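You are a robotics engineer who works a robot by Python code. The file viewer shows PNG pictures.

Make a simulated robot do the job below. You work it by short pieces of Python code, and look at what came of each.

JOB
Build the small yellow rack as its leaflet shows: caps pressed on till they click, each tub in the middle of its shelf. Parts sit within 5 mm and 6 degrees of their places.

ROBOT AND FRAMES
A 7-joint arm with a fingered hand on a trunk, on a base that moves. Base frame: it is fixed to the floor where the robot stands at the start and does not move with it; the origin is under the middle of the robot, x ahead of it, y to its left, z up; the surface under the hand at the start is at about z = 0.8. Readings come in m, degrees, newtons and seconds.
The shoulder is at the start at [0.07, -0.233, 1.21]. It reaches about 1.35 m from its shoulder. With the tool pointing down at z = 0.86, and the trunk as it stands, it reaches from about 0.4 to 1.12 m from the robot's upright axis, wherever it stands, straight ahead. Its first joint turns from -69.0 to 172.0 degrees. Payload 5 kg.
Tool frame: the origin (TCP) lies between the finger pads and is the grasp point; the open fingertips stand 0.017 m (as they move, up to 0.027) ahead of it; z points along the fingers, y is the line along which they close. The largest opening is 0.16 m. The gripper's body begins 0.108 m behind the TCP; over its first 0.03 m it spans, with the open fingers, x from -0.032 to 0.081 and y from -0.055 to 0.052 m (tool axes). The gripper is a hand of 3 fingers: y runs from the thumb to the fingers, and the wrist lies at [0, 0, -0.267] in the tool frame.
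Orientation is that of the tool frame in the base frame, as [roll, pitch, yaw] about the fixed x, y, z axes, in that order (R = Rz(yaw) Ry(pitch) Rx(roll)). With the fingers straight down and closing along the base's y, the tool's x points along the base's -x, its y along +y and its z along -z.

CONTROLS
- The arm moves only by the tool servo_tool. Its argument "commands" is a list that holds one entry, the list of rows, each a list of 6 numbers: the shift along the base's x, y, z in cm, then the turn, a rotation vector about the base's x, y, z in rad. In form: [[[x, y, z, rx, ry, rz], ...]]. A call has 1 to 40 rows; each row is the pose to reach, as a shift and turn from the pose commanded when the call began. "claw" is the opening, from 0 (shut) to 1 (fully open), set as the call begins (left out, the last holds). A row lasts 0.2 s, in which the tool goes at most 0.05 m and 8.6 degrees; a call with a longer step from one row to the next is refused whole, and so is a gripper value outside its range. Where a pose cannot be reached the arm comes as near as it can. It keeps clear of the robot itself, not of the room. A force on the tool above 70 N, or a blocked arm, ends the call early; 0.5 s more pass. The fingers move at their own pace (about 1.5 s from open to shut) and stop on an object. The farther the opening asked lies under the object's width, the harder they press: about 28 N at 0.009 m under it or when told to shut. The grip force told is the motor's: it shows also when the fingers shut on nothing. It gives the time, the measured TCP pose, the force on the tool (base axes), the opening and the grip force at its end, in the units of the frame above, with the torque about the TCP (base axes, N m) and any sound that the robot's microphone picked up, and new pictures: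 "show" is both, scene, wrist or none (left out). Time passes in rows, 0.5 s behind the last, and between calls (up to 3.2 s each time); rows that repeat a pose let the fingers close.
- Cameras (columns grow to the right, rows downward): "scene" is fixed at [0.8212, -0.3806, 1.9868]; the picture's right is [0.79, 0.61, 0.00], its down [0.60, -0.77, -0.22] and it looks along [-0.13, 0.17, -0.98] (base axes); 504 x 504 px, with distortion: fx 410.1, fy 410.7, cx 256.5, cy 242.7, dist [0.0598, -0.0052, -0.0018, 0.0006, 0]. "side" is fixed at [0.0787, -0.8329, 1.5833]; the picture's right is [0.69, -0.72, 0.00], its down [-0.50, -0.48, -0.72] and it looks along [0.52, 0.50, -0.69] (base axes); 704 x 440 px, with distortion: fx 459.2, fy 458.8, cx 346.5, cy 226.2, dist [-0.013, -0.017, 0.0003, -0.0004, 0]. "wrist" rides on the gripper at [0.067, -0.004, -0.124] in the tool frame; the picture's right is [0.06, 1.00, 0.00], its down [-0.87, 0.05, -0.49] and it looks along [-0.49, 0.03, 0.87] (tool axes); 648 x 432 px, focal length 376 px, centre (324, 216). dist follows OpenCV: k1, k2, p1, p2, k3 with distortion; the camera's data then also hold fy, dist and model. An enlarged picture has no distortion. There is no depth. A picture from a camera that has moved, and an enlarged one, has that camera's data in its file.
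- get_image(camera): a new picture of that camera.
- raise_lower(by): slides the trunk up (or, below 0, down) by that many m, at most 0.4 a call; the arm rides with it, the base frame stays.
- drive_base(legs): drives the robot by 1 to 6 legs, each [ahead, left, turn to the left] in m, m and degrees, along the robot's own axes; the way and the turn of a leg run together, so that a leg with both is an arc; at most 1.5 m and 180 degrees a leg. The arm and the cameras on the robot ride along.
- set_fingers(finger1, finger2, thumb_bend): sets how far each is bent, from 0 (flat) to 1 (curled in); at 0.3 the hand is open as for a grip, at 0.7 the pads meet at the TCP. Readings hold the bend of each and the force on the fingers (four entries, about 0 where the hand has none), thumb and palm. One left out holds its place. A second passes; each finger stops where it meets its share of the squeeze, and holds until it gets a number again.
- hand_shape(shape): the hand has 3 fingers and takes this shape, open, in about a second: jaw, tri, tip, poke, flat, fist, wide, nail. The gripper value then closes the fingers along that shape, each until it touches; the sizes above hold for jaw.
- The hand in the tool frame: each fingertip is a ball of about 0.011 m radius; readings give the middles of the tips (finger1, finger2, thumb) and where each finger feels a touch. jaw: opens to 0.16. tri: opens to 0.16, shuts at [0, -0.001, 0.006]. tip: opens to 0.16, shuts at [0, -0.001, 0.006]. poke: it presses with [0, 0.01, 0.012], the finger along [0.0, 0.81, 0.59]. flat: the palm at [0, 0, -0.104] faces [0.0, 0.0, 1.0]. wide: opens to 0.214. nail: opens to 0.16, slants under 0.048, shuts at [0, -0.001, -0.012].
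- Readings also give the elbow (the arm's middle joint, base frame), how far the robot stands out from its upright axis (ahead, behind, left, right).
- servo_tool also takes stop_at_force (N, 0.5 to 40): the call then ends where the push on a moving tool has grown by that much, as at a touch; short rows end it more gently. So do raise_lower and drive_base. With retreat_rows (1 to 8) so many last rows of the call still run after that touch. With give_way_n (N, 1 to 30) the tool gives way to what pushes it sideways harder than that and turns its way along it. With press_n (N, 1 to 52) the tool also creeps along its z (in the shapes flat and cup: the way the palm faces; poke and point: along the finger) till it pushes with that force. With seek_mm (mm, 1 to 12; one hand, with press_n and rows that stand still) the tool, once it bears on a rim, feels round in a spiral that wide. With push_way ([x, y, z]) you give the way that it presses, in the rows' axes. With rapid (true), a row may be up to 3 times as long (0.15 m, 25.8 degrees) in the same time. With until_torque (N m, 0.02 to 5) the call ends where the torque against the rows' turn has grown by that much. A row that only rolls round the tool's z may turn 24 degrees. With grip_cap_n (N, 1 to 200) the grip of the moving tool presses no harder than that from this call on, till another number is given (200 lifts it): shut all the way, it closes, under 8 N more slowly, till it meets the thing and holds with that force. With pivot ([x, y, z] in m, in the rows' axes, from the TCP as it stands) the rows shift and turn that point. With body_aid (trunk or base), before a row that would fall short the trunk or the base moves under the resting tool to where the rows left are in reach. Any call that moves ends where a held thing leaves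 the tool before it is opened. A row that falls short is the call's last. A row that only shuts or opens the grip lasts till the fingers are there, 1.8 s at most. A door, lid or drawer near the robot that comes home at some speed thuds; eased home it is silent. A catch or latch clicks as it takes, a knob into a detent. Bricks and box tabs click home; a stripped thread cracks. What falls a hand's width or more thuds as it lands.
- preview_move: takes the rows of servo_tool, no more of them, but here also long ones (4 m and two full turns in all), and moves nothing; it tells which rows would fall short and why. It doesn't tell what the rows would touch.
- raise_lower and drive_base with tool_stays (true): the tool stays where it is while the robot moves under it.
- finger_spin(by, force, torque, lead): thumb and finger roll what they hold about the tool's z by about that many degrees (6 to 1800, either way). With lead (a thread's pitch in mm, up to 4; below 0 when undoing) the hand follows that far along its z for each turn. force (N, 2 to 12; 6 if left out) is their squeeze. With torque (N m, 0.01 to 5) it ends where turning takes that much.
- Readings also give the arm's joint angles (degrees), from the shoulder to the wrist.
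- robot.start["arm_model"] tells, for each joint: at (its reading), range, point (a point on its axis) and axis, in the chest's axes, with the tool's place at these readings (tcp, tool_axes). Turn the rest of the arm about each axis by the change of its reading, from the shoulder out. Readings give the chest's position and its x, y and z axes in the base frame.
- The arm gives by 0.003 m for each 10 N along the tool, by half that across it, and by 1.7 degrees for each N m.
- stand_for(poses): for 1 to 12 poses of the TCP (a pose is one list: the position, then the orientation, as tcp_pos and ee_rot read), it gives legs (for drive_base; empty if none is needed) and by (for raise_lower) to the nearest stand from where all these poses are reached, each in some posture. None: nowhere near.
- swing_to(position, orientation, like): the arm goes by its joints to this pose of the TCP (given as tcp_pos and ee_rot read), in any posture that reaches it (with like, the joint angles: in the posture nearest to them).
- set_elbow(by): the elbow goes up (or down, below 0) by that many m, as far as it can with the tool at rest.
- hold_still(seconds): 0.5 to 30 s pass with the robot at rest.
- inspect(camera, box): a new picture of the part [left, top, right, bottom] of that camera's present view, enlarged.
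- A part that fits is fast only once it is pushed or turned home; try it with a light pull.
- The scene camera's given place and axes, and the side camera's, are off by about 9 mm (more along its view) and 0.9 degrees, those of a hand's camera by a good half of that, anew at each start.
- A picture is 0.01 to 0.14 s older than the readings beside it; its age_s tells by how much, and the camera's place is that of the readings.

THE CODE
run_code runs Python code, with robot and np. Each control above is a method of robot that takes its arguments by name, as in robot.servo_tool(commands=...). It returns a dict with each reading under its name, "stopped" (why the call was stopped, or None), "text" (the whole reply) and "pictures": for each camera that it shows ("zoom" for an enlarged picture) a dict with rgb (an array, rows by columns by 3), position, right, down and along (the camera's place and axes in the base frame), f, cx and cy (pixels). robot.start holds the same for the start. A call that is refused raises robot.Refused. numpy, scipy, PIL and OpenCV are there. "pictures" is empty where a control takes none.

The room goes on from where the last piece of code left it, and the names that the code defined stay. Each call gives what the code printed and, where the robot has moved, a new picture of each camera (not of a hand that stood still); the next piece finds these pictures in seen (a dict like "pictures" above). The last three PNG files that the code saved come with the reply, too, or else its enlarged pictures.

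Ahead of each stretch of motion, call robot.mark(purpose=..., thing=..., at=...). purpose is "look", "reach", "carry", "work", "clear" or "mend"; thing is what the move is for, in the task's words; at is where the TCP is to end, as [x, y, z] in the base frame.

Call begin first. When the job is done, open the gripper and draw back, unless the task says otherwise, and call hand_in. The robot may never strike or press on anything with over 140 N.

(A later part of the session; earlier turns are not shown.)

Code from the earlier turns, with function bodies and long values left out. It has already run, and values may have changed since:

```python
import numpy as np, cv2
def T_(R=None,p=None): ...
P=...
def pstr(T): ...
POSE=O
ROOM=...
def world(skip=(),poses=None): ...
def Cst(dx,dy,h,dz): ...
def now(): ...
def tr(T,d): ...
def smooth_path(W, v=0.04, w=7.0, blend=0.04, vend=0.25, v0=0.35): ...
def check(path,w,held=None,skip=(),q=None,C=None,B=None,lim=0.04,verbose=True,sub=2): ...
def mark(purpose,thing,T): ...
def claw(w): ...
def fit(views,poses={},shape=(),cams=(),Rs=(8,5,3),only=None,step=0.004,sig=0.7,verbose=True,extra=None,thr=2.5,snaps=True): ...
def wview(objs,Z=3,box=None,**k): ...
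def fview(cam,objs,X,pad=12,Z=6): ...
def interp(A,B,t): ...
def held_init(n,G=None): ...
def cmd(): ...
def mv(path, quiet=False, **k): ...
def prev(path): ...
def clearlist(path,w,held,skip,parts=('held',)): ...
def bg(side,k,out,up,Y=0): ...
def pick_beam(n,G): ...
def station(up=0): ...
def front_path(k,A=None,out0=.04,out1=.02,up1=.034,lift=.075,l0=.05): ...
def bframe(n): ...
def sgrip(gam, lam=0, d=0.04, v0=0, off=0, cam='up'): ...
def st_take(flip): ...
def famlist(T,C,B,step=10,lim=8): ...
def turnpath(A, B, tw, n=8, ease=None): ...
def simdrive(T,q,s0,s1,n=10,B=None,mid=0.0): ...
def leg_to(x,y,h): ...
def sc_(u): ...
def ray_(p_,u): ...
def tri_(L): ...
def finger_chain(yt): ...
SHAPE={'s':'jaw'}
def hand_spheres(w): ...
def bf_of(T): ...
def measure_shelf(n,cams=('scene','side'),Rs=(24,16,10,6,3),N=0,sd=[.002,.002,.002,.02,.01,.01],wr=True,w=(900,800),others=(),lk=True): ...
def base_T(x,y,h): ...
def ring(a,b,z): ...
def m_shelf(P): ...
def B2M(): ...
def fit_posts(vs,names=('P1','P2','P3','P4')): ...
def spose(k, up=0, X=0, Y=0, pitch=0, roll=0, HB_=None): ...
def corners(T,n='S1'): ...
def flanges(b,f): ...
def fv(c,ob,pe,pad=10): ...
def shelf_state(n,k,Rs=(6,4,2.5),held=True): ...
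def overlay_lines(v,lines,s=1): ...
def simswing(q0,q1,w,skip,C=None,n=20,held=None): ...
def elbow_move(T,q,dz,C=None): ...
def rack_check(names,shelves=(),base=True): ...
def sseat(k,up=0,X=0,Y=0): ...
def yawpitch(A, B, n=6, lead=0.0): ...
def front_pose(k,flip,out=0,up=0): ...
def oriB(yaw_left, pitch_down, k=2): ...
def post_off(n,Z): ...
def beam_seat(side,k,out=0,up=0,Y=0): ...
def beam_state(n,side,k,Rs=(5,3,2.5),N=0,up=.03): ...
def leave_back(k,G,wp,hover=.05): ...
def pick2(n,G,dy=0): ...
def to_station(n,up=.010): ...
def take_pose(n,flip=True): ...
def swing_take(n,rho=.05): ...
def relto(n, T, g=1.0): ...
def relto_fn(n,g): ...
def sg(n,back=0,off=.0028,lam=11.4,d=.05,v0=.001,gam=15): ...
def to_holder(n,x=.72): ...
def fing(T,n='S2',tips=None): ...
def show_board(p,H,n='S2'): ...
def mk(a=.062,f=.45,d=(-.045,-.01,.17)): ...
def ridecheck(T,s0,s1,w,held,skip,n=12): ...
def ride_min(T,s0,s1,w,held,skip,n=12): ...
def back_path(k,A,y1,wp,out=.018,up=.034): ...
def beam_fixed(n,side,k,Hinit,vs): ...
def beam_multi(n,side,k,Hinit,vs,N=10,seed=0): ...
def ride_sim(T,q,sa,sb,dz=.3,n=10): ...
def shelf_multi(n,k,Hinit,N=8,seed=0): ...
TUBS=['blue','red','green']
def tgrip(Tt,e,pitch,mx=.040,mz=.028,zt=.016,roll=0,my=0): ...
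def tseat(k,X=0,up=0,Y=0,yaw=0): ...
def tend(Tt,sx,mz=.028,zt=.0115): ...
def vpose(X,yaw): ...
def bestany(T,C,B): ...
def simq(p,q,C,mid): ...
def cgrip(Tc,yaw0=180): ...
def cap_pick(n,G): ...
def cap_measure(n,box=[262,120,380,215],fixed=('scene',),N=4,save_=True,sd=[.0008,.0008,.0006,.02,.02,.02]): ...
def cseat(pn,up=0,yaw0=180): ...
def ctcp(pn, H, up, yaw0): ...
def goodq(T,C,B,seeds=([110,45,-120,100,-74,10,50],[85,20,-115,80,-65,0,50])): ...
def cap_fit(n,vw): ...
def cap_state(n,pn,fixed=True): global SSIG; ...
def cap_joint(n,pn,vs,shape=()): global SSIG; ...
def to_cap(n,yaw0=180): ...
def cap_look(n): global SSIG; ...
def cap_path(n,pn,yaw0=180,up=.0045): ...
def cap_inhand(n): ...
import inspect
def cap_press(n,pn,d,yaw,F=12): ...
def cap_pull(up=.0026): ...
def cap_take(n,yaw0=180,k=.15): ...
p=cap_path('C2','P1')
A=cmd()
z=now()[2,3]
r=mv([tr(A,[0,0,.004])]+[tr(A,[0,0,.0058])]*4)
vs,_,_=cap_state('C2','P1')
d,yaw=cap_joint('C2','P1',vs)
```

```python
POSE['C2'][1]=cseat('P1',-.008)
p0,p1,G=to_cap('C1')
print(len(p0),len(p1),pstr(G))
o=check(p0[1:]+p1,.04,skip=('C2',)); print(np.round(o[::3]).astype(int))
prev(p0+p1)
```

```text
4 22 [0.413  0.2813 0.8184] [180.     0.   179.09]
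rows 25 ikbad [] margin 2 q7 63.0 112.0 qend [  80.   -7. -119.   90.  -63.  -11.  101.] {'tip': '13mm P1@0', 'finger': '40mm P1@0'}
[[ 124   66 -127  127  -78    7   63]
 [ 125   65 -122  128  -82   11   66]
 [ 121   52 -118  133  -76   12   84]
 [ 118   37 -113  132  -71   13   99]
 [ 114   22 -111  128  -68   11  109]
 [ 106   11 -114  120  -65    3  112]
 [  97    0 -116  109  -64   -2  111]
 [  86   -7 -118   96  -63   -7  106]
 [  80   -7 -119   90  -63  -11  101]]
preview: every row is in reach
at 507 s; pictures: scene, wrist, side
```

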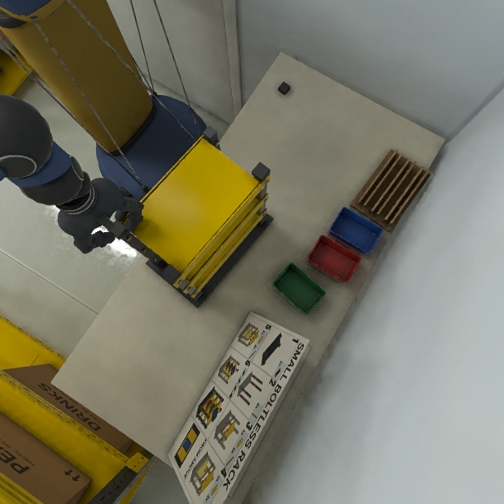

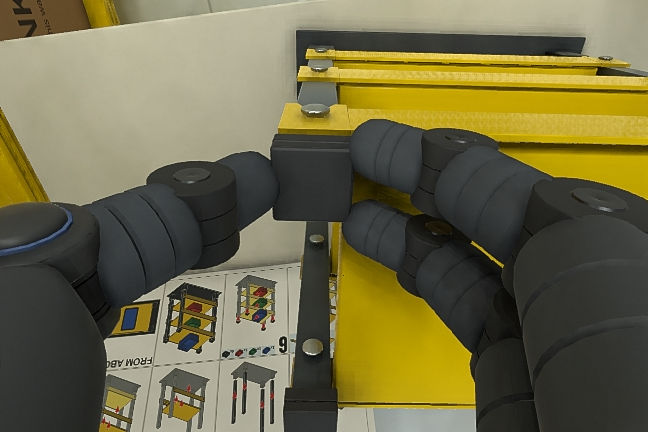

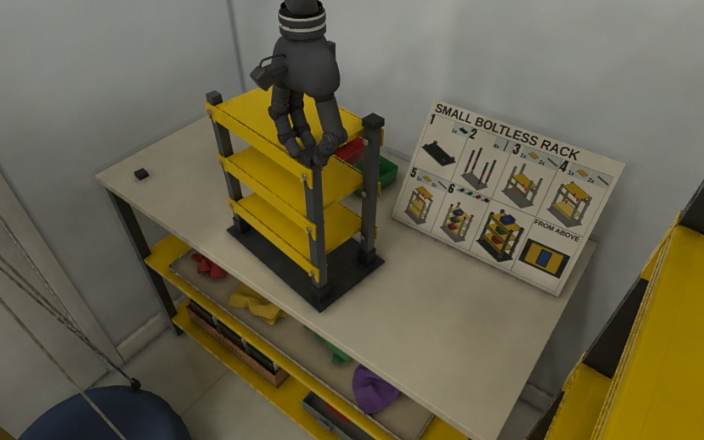

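```python
mark('clear','cap',p0[-1]); r=mv(p0,claw=claw(.040))
mark('reach','cap',G); r=mv(p1+[p1[-1]])
cap_look('C1')
```

```text
t 509.2 stop None | tcp [0.4673, -0.3793, 1.2101] err [-0.7  2.6  0.5] [-0.1   0.01  0.04] F [-0.4, 0.6, -0.2] M [0.0, -0.02, 0.02] w 0.0398 g 0.1 q [126, 66, -127, 128, -80, 9, 64] {}
t 514.8 stop None | tcp [0.4123, 0.2815, 0.8393] err [-0.7  0.2 -1.1] [0.1  0.1  0.11] F [0.6, 0.6, -1.2] M [0.02, -0.02, -0.03] w 0.0398 g 0.0 q [83, -9, -123, 92, -59, -8, 104] {}
fit  wr:92/0.54 sc:84/0.38 si:78/0.30
[0.413  0.2805 0.8004] [ 0.   0.  -0.9] moved [0. 0. 0.] [0.   0.   0.01] est-cmd [-0.7  0.4 -1.5]
at 515 s; pictures: scene, wrist, side, l1.png
```

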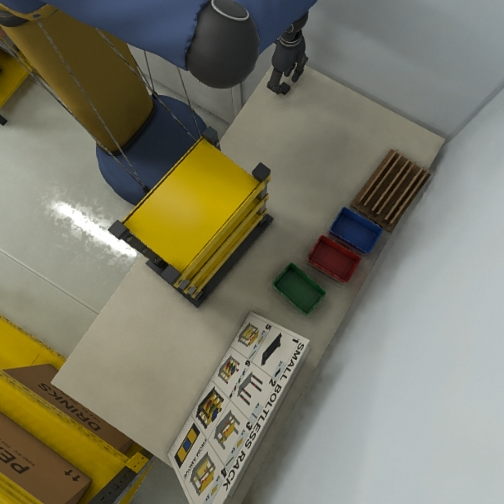

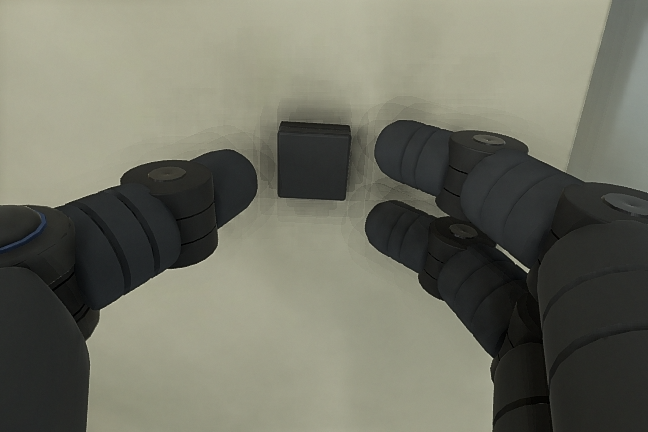

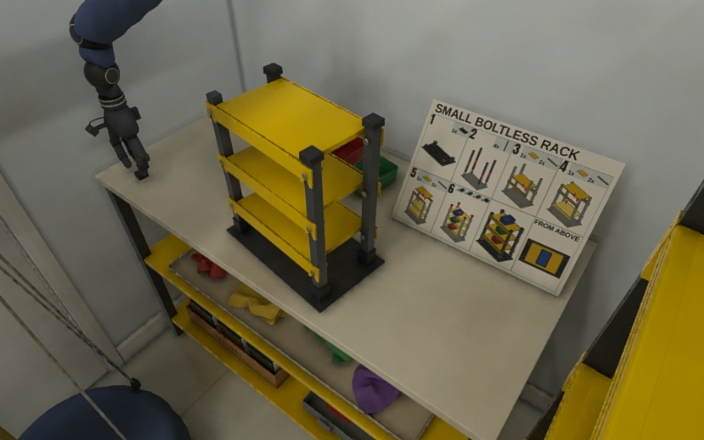

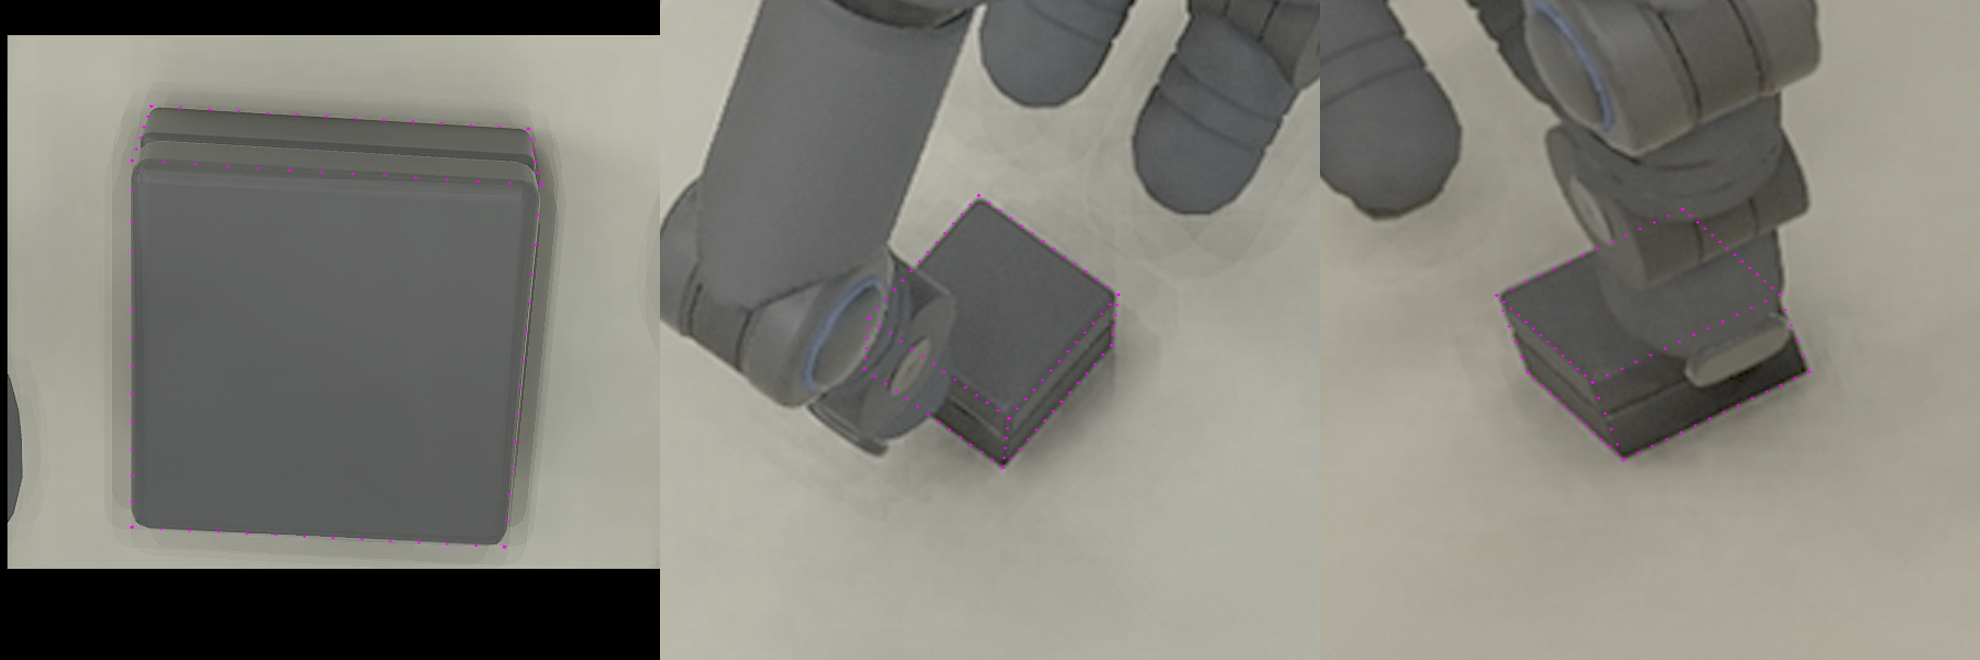

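```python
print(cap_take('C1',k=.4))
H=POSE['hC1'][1]; A=cmd(); T1=ctcp('P2',H,.0045,180); X=T1[:3,3]
W=[A,tr(A,[0,-.002,.04]),T_(interp(A,T1,.4)[:3,:3],[.432,.17,1.06]),T_(interp(A,T1,.8)[:3,:3],[.458,.0,1.232]),tr(T1,[0,.012,.042]),tr(T1,[0,0,.022])]
p=smooth_path(W,v=.045,w=7,blend=.03,v0=.2,vend=.2); p=p+smooth_path([p[-1],T1],v=.007,v0=.9,vend=.3)
o=check(p,.028,skip=('C1',)); print(np.round(o[::3]).astype(int)); prev(p)
```

```text
t 516.2 stop None | tcp [0.4124, 0.2816, 0.8173] err [-0.9  0.4 -1.6] [-0.1  0.1  0.1] F [-0.1, 0.0, 4.7] M [-0.12, 0.0, -0.01] w 0.0408 g 0.0 q [80, -8, -121, 90, -61, -11, 102] {'touch': [None, [-0.0161, 0.0292, 0.0179], [-0.0014, -0.0359, 0.0179]]}
[0.1, 0.7, 0.0, 0.1, 4.2, 0.0] [None, [-0.0161, 0.0292, 0.0179], [-0.0014, -0.0359, 0.0179]]
t 517.5 stop None | tcp [0.4126, 0.2817, 0.8169] err [-0.7  0.5 -2. ] [0.  0.1 0.1] F [-0.1, -0.9, 3.0] M [-0.02, 0.03, -0.01] w 0.0258 g 28.5 q [80, -8, -121, 90, -61, -11, 102] {'mean force': [-0.21, -1.42, 5.2], 'touch': [[0.0136, 0.014, 0.006], [-0.0149, 0.0137, 0.0065], [0.0001, -0.0164, 0.0055]]}
[12.9, 12.0, 0.0, 0.0, 25.9, 0.1] [[0.0151, 0.022, 0.0056], [-0.0146, 0.0211, 0.0066], [0.0002, -0.0226, 0.0043]]
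[(49, np.float64(-0.9)), (49, np.float64(-0.9)), (35, np.float64(1.0)), (32, np.float64(-3.9)), (31, np.float64(3.6)), (31, np.float64(3.6)), (30, np.float64(1.6)), (29, np.float64(-2.2)), (23, np.float64(-3.1))]
fit  wr:63/0.39
cap in hand [-0.0009 -0.0006  0.017 ] [180.     0.   179.92] [0.14 0.06 0.31 0.32]
True
rows 22 ikbad [] margin 12 q7 94.0 109.0 qend [ 114.   37. -116.  129.  -70.    9.   94.] {'finger': '37mm P2@21', 'tip': '10mm P2@21'}
[[  80   -7 -119   91  -63  -11  101]
 [  86   -1 -113  102  -68   -8  106]
 [  96    7 -109  113  -71   -2  109]
 [ 105   16 -109  122  -71    5  108]
 [ 115   27 -109  127  -71   13  103]
 [ 117   37 -114  129  -71   12   95]
 [ 115   37 -115  129  -70   10   94]
 [ 114   37 -116  129  -70    9   94]]
preview: every row is in reach
at 517 s; pictures: scene, wrist, side, l1.png
```

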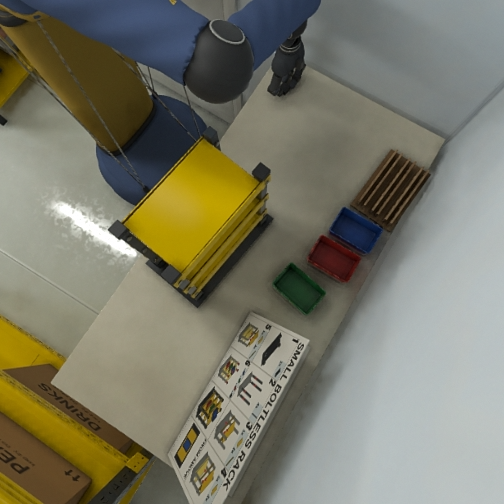

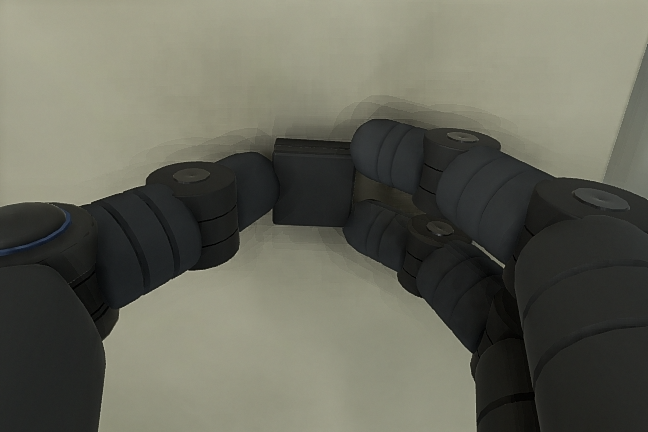

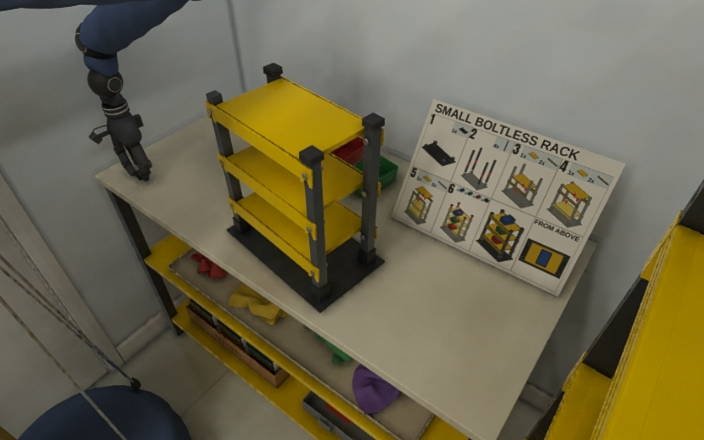

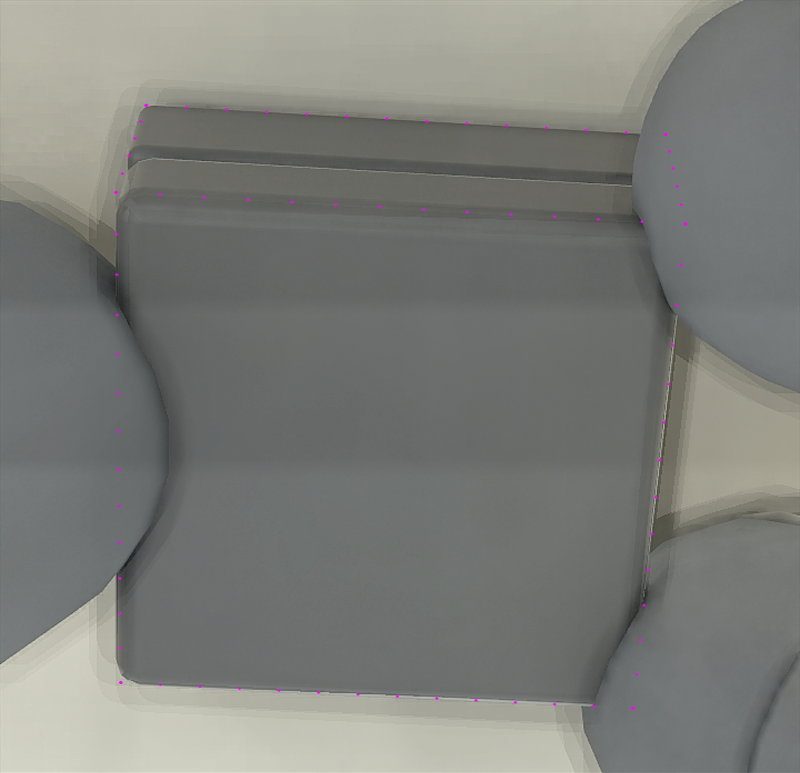

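```python
mark('carry','cap',ctcp('P2',POSE['hC1'][1],-.008,180))
r=mv(p+[p[-1]])
vs,_,_=cap_state('C1','P2')
d,yaw=cap_joint('C1','P2',vs)
```

```text
t 523.0 stop None | tcp [0.4731, -0.1017, 1.1881] err [-1.7 -0.  -1.2] [-0.2  -0.09  0.16] F [0.0, 1.4, 0.4] M [0.01, -0.01, -0.02] w 0.0257 g 28.0 q [115, 36, -116, 129, -69, 8, 95] {'touch': [[0.0131, 0.0142, 0.0059], [-0.0142, 0.0132, 0.0052], [-0.0001, -0.0152, 0.0044]]}
fit  wr:73/0.23
cap in hand [-0.0012 -0.0005  0.0167] [-180.      0.   -179.17] [0.24 0.11 0.54 0.55]
fit  wr:178/0.33
cap - post top (base xyz mm) [ 0.01 -0.22  3.13] yaw -0.62 tilt [-0.14  0.23] est-cmd [-0.4 -0.2 -1.6]
fit  wr:370/0.29 sc:305/0.45 si:422/0.49
in hand [-0.0012 -0.0006  0.0167] [ 180.     0.  -179.1] | cap - post top [ 0.08 -0.3   2.81] yaw -0.7 est-cmd [-0.3 -0.3 -1.9] {}
at 523 s; pictures: scene, wrist, side, l1.png
```

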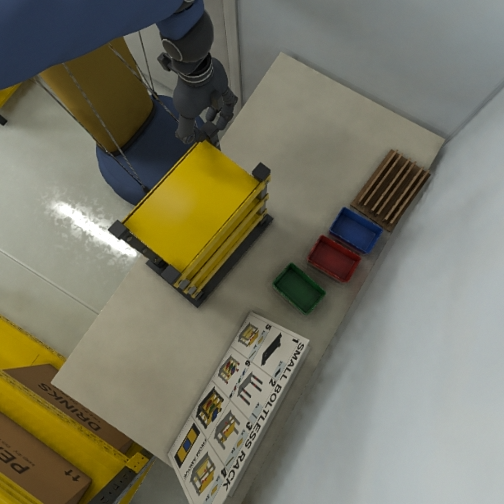

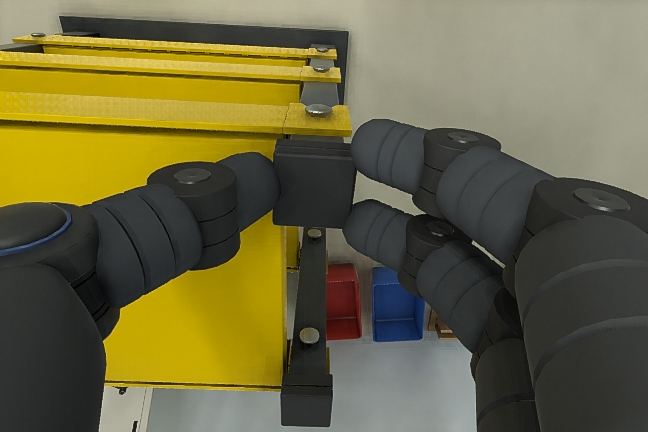

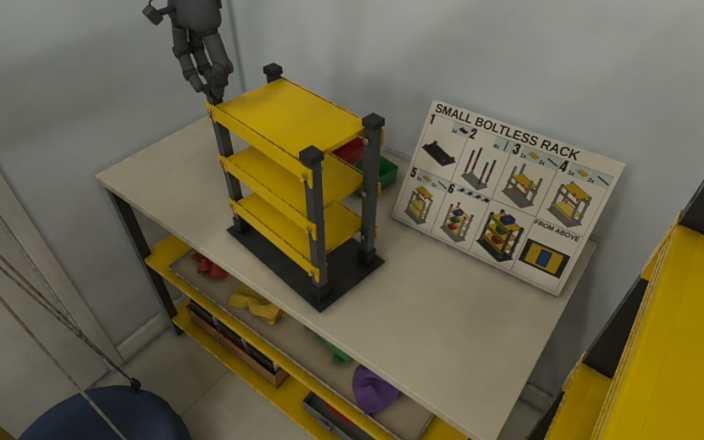

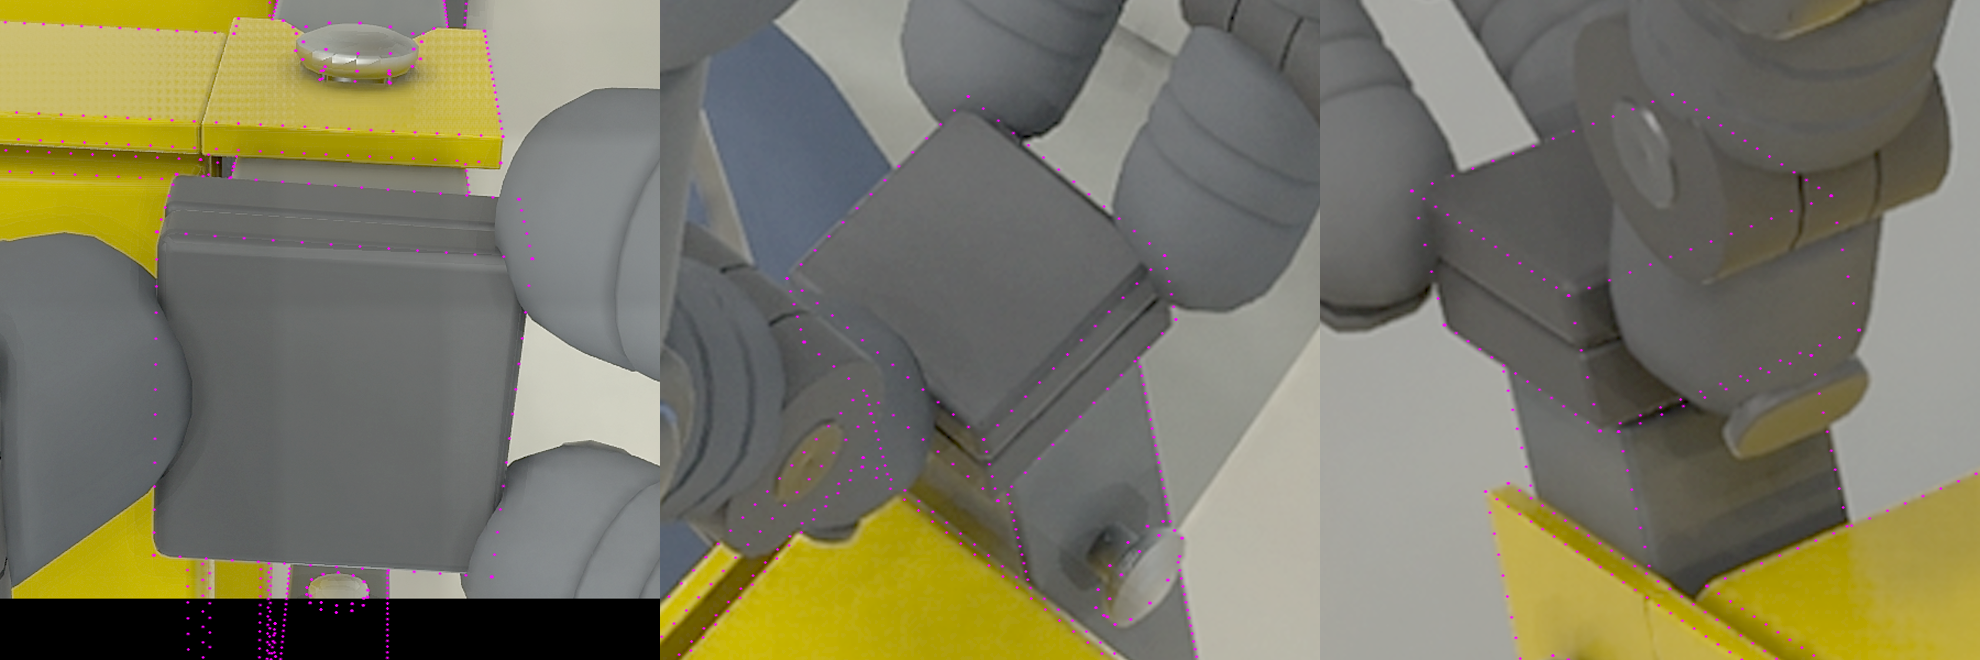

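```python
r,Bc=cap_press('C1','P2',d,yaw)
```

```text
t 526.0 stop stopped in row 11: the force on the tool changed by as much as was asked; the commanded pose now lies on the row's line, as far along as the tool got | tcp [0.4755, -0.1004, 1.1773] err [ 0.8  1.  -0. ] [-0.1   0.    0.06] F [0.1, 0.5, 4.0] M [0.0, -0.01, 0.0] w 0.0261 g 28.1 q [114, 36, -117, 129, -69, 8, 94] {'touch': [[0.0129, 0.0142, 0.0053], [-0.0148, 0.0134, 0.0055], [0.0001, -0.0157, 0.0035]], 'heard': 'snap'}
time_s: 526.0
tcp_pos: [0.4755, -0.1004, 1.1773]
ee_rot: [-179.9, 0.0, 178.3]
wrist_force: [0.1, 0.5, 4.0]
torque: [0.0, -0.01, 0.0]
width: 0.0261
grip_force: 28.1
shape: jaw
bend: [0.65, 0.65, 0.64]
finger forces: [13.9, 13.0, 0.0, 0.0, 27.7, 0.1]
fingertips: [[0.0149, 0.0215, 0.0045], [-0.0154, 0.
went down 10.8 expected 10.81
at 526 s; pictures: scene, wrist, side
```

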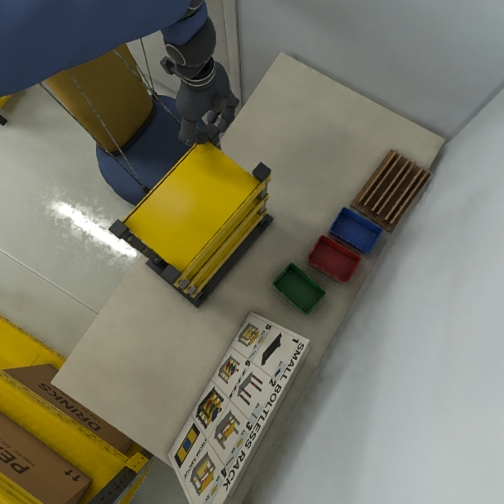

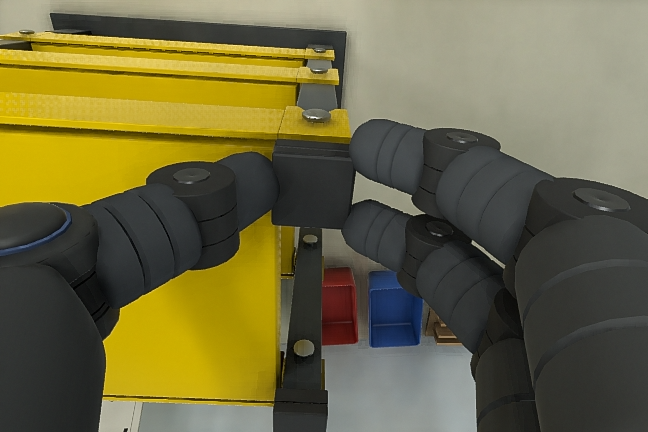

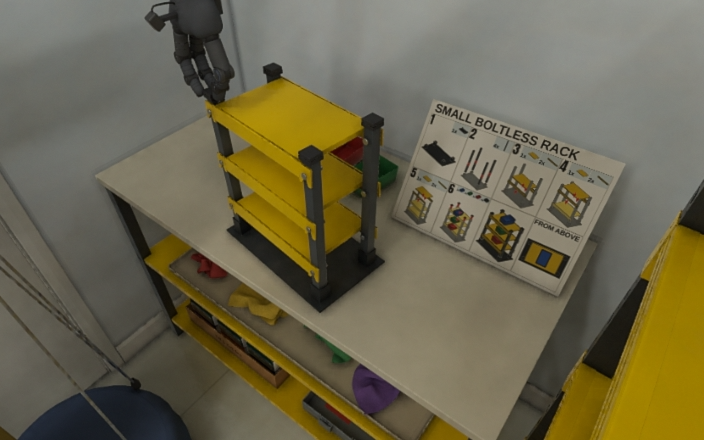

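```python
A=cmd(); z=now()[2,3]; r=mv([tr(A,[0,0,.0035])]*4); print(round((now()[2,3]-z)*1000,2))
vs,_,_=cap_state('C1','P2'); d,yaw=cap_joint('C1','P2',vs)
```

```text
t 526.8 stop None | tcp [0.4738, -0.1001, 1.1784] err [-0.9  1.3 -2.4] [-0.1   0.    0.06] F [0.0, -0.4, -6.1] M [0.06, -0.01, 0.02] w 0.0257 g 28.3 q [114, 36, -117, 129, -69, 8, 94] {'mean force': [0.28, -0.37, -5.92], 'touch': [[0.0127, 0.0133, 0.0058], [-0.0155, 0.013, 0.005], [0.0002, -0.0151, 0.0042]]}
1.1
fit  wr:73/0.25
cap in hand [-0.0013 -0.0009  0.0172] [ 180.      0.   -178.81] [0.24 0.11 0.52 0.52]
fit  wr:156/0.42
cap - post top (base xyz mm) [ 0.58  0.23 -7.08] yaw -0.44 tilt [ 0.01 -0.03] est-cmd [ 0.3  0.3 -2.9]
fit  wr:348/0.33 sc:272/0.77 si:361/1.16
in hand [-0.0013 -0.0009  0.0171] [ 180.    0. -179.] | cap - post top [ 0.52  0.31 -6.5 ] yaw -0.3 est-cmd [ 0.2  0.3 -2.4] {}
at 527 s; pictures: scene, wrist, side, l1.png
```

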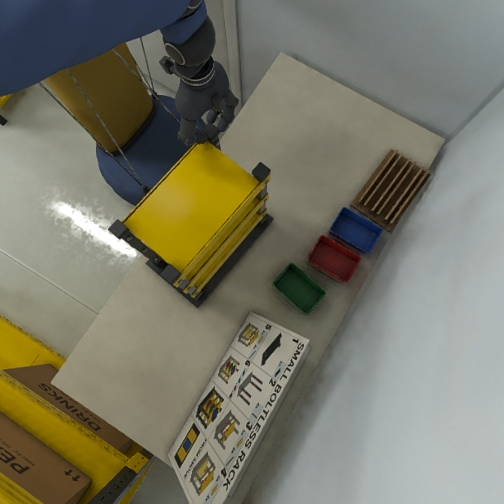

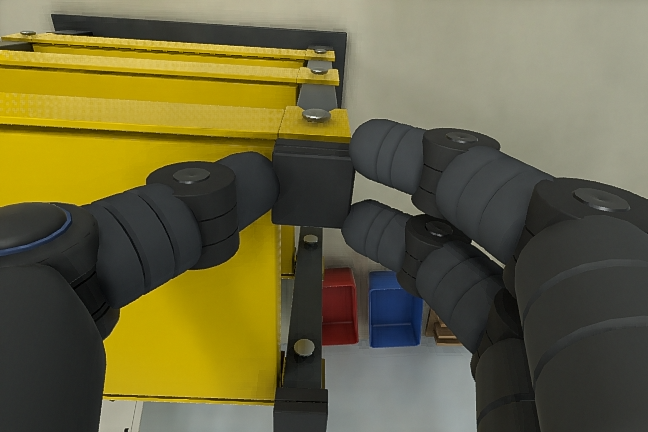

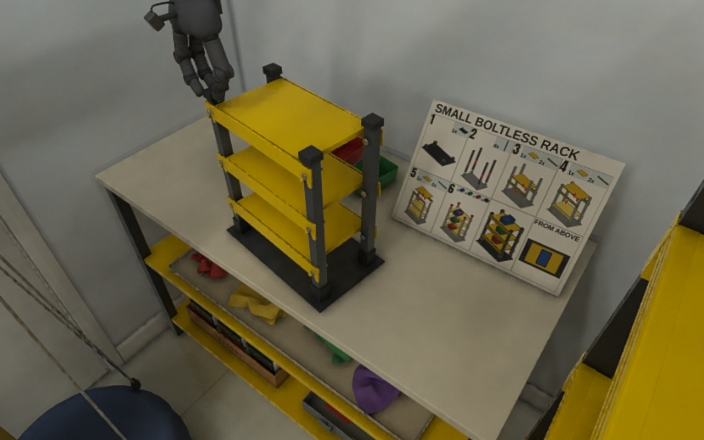

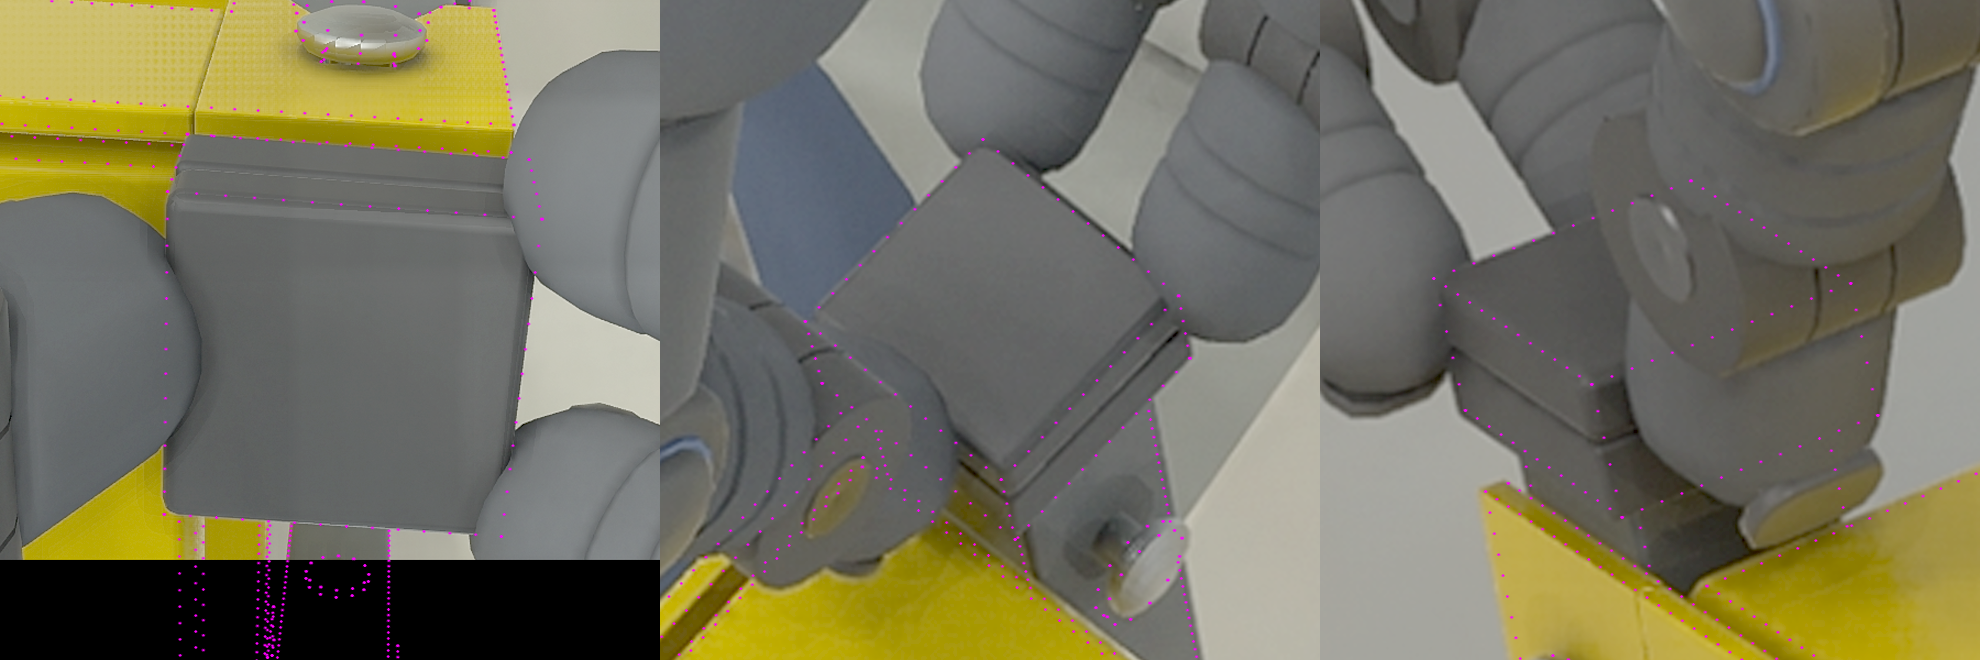

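```python
POSE['C1'][1]=cseat('P2',-.008)
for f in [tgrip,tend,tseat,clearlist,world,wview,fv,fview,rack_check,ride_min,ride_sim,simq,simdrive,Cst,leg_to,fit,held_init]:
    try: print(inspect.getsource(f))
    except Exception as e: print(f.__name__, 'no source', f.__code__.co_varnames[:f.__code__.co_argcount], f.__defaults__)
print(TUBS); print({k:v for k,v in P.items() if k.startswith('t')})
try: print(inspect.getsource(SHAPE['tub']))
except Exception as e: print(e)
a=robot.inspect(camera='scene',box=[262,196,392,326])['pictures']['zoom']['rgb']
b=robot.inspect(camera='wrist',box=[315,255,455,360])['pictures']['zoom']['rgb']
from PIL import Image
print(a.shape,b.shape)
```

```text
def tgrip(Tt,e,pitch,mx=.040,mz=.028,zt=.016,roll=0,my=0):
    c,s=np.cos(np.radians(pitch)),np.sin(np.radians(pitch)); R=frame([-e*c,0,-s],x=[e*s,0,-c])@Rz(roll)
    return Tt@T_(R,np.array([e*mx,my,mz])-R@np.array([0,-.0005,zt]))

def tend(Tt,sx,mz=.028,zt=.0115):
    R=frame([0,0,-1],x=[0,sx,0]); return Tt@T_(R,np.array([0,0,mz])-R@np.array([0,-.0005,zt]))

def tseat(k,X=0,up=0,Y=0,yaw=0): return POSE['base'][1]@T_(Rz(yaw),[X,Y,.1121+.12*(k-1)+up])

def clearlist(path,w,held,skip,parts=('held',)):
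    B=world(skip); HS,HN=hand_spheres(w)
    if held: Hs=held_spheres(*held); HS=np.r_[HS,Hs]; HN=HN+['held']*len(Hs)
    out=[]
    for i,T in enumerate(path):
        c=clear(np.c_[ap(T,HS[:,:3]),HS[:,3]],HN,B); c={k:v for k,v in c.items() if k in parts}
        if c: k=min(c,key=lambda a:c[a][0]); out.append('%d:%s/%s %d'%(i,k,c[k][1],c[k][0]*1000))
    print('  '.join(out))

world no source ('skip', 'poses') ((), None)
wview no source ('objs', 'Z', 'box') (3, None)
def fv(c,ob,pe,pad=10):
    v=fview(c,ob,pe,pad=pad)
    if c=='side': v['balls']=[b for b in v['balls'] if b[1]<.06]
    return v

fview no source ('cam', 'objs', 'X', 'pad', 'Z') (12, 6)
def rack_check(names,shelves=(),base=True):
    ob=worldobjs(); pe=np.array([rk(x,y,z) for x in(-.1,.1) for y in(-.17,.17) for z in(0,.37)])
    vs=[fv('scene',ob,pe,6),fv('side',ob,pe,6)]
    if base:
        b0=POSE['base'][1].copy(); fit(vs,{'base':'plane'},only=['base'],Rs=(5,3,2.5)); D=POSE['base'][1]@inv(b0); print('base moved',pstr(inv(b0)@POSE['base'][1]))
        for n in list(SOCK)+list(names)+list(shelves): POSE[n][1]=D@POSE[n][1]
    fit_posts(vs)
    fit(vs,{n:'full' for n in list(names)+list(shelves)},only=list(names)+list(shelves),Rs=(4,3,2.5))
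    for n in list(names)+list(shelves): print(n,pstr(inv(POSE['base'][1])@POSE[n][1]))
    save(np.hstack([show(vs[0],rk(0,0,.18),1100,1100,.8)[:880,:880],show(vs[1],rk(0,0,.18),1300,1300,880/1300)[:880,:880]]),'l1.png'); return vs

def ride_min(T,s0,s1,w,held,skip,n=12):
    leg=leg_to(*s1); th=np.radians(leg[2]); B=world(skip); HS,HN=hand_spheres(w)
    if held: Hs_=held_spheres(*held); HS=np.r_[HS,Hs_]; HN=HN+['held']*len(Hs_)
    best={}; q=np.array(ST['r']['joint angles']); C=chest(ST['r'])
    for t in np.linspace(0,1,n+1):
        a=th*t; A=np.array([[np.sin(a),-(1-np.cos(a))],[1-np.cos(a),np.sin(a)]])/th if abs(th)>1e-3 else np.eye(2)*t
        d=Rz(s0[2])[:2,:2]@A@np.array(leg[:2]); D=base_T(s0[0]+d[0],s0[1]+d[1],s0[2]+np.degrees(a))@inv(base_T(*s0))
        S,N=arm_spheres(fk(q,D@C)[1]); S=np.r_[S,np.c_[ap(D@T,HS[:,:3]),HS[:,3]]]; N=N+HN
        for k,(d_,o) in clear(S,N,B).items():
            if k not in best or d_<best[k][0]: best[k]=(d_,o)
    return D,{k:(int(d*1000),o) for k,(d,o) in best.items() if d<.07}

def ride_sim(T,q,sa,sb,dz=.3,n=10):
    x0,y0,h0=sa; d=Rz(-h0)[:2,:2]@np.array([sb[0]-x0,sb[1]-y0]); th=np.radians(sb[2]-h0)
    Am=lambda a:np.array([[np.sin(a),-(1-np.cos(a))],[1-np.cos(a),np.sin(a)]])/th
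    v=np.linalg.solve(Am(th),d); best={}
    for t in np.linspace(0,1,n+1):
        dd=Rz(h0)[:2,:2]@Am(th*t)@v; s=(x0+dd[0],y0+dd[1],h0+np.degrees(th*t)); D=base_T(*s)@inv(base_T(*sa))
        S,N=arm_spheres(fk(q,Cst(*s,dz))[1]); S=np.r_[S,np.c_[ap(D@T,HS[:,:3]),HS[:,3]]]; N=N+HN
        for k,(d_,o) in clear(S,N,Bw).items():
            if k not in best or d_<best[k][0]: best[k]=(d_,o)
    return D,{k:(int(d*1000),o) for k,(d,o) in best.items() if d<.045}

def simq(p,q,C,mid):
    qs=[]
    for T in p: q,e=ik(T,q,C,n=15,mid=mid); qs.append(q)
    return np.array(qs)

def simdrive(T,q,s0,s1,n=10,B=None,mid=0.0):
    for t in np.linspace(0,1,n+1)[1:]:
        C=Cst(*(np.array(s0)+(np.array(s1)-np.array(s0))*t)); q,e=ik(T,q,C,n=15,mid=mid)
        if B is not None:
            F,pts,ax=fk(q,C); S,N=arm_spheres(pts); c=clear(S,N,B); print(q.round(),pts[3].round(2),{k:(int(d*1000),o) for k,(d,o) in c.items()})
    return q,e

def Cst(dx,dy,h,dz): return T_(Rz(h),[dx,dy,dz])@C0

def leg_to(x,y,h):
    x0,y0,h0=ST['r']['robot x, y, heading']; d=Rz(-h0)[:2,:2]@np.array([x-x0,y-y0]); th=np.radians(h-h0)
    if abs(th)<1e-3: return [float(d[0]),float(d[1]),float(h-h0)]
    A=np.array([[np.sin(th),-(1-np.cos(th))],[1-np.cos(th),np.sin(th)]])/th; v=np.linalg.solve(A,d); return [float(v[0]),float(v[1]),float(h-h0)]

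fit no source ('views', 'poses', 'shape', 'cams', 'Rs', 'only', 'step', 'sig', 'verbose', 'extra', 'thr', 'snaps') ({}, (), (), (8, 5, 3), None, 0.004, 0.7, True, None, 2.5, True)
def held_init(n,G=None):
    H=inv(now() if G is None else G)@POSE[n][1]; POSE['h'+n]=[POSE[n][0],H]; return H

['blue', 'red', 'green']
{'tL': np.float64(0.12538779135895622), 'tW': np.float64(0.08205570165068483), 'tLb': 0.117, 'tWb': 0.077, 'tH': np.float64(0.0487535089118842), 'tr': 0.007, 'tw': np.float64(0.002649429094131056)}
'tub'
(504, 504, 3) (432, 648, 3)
at 527 s; pictures: 2333_zoom.png, 2334_zoom.png
```

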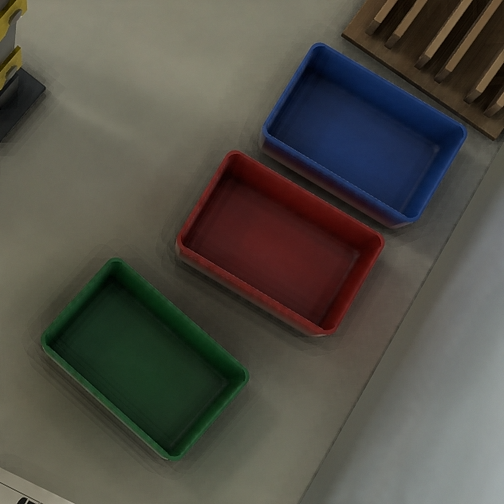

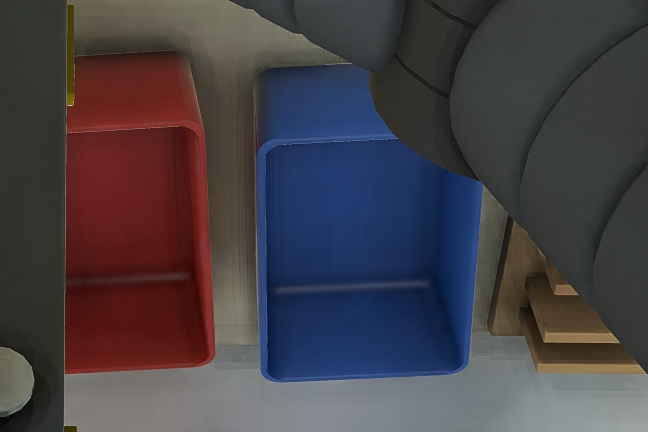

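```python
print(type(ROOM)); 
for k,v in (ROOM.items() if isinstance(ROOM,dict) else enumerate(ROOM)):
    try: print(k, pstr(v[0]) if np.shape(v[0])==(4,4) else v[0], v[1:] )
    except Exception as e: print(k,v)
B=world(); print(type(B), list(B)[:3] if not isinstance(B,dict) else list(B.keys()))
print(SHAPE.keys() if hasattr(SHAPE,'keys') else SHAPE)
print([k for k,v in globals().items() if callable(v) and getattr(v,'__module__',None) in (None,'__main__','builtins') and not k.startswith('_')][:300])
```

```text
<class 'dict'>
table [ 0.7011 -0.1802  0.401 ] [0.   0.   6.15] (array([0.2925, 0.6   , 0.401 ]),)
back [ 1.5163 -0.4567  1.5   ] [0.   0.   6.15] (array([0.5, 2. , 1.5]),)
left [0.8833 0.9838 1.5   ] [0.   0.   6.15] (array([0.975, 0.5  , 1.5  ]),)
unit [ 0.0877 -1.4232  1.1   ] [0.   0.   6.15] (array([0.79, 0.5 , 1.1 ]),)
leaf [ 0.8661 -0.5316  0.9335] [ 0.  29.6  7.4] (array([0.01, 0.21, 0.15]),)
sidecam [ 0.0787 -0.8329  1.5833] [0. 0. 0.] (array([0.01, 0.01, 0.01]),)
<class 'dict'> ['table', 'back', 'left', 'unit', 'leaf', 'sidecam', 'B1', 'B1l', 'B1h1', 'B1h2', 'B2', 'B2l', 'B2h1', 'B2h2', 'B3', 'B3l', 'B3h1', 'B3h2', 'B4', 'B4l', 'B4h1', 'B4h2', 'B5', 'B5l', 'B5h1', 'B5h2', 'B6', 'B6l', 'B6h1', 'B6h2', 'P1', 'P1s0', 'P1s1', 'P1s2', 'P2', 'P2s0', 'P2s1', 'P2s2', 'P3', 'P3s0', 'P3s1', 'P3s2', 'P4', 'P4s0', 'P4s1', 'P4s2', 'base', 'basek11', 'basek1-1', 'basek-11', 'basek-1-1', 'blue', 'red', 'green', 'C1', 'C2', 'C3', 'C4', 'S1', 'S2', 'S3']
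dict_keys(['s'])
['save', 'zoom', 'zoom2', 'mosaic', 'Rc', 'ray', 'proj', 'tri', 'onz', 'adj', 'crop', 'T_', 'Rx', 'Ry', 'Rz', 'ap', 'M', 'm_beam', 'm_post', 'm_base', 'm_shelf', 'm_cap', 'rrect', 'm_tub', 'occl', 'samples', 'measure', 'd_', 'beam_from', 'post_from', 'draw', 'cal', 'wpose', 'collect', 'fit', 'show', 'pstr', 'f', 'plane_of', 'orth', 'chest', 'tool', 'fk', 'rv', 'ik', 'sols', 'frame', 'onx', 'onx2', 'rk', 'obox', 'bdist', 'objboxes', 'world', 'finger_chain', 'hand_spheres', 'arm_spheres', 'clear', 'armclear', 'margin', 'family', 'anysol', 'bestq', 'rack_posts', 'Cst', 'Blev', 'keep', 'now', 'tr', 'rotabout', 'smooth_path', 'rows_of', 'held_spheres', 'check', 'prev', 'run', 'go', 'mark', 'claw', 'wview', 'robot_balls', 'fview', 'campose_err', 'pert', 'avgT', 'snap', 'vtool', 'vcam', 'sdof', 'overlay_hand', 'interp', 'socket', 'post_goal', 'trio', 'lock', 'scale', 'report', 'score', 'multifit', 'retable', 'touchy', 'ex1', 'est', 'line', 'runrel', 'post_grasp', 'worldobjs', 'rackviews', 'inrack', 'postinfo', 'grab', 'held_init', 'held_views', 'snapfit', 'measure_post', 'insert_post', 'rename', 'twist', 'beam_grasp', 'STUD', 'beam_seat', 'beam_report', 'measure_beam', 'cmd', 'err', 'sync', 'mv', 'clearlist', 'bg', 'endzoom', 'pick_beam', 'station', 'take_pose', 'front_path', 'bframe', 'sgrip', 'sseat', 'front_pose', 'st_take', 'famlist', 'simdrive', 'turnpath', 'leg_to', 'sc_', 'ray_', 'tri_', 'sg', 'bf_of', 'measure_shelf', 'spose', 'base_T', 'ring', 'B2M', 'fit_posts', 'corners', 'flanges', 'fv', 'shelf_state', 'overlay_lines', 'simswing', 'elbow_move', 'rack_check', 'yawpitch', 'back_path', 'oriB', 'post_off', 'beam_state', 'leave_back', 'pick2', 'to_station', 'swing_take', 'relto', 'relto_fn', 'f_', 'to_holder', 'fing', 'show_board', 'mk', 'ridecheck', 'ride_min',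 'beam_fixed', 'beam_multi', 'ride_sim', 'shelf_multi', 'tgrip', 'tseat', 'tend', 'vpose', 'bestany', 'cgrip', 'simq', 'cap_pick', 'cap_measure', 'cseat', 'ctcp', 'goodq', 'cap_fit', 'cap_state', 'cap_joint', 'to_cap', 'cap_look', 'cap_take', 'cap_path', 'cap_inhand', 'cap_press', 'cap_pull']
at 527 s; pictures: none, as the robot has not moved
```

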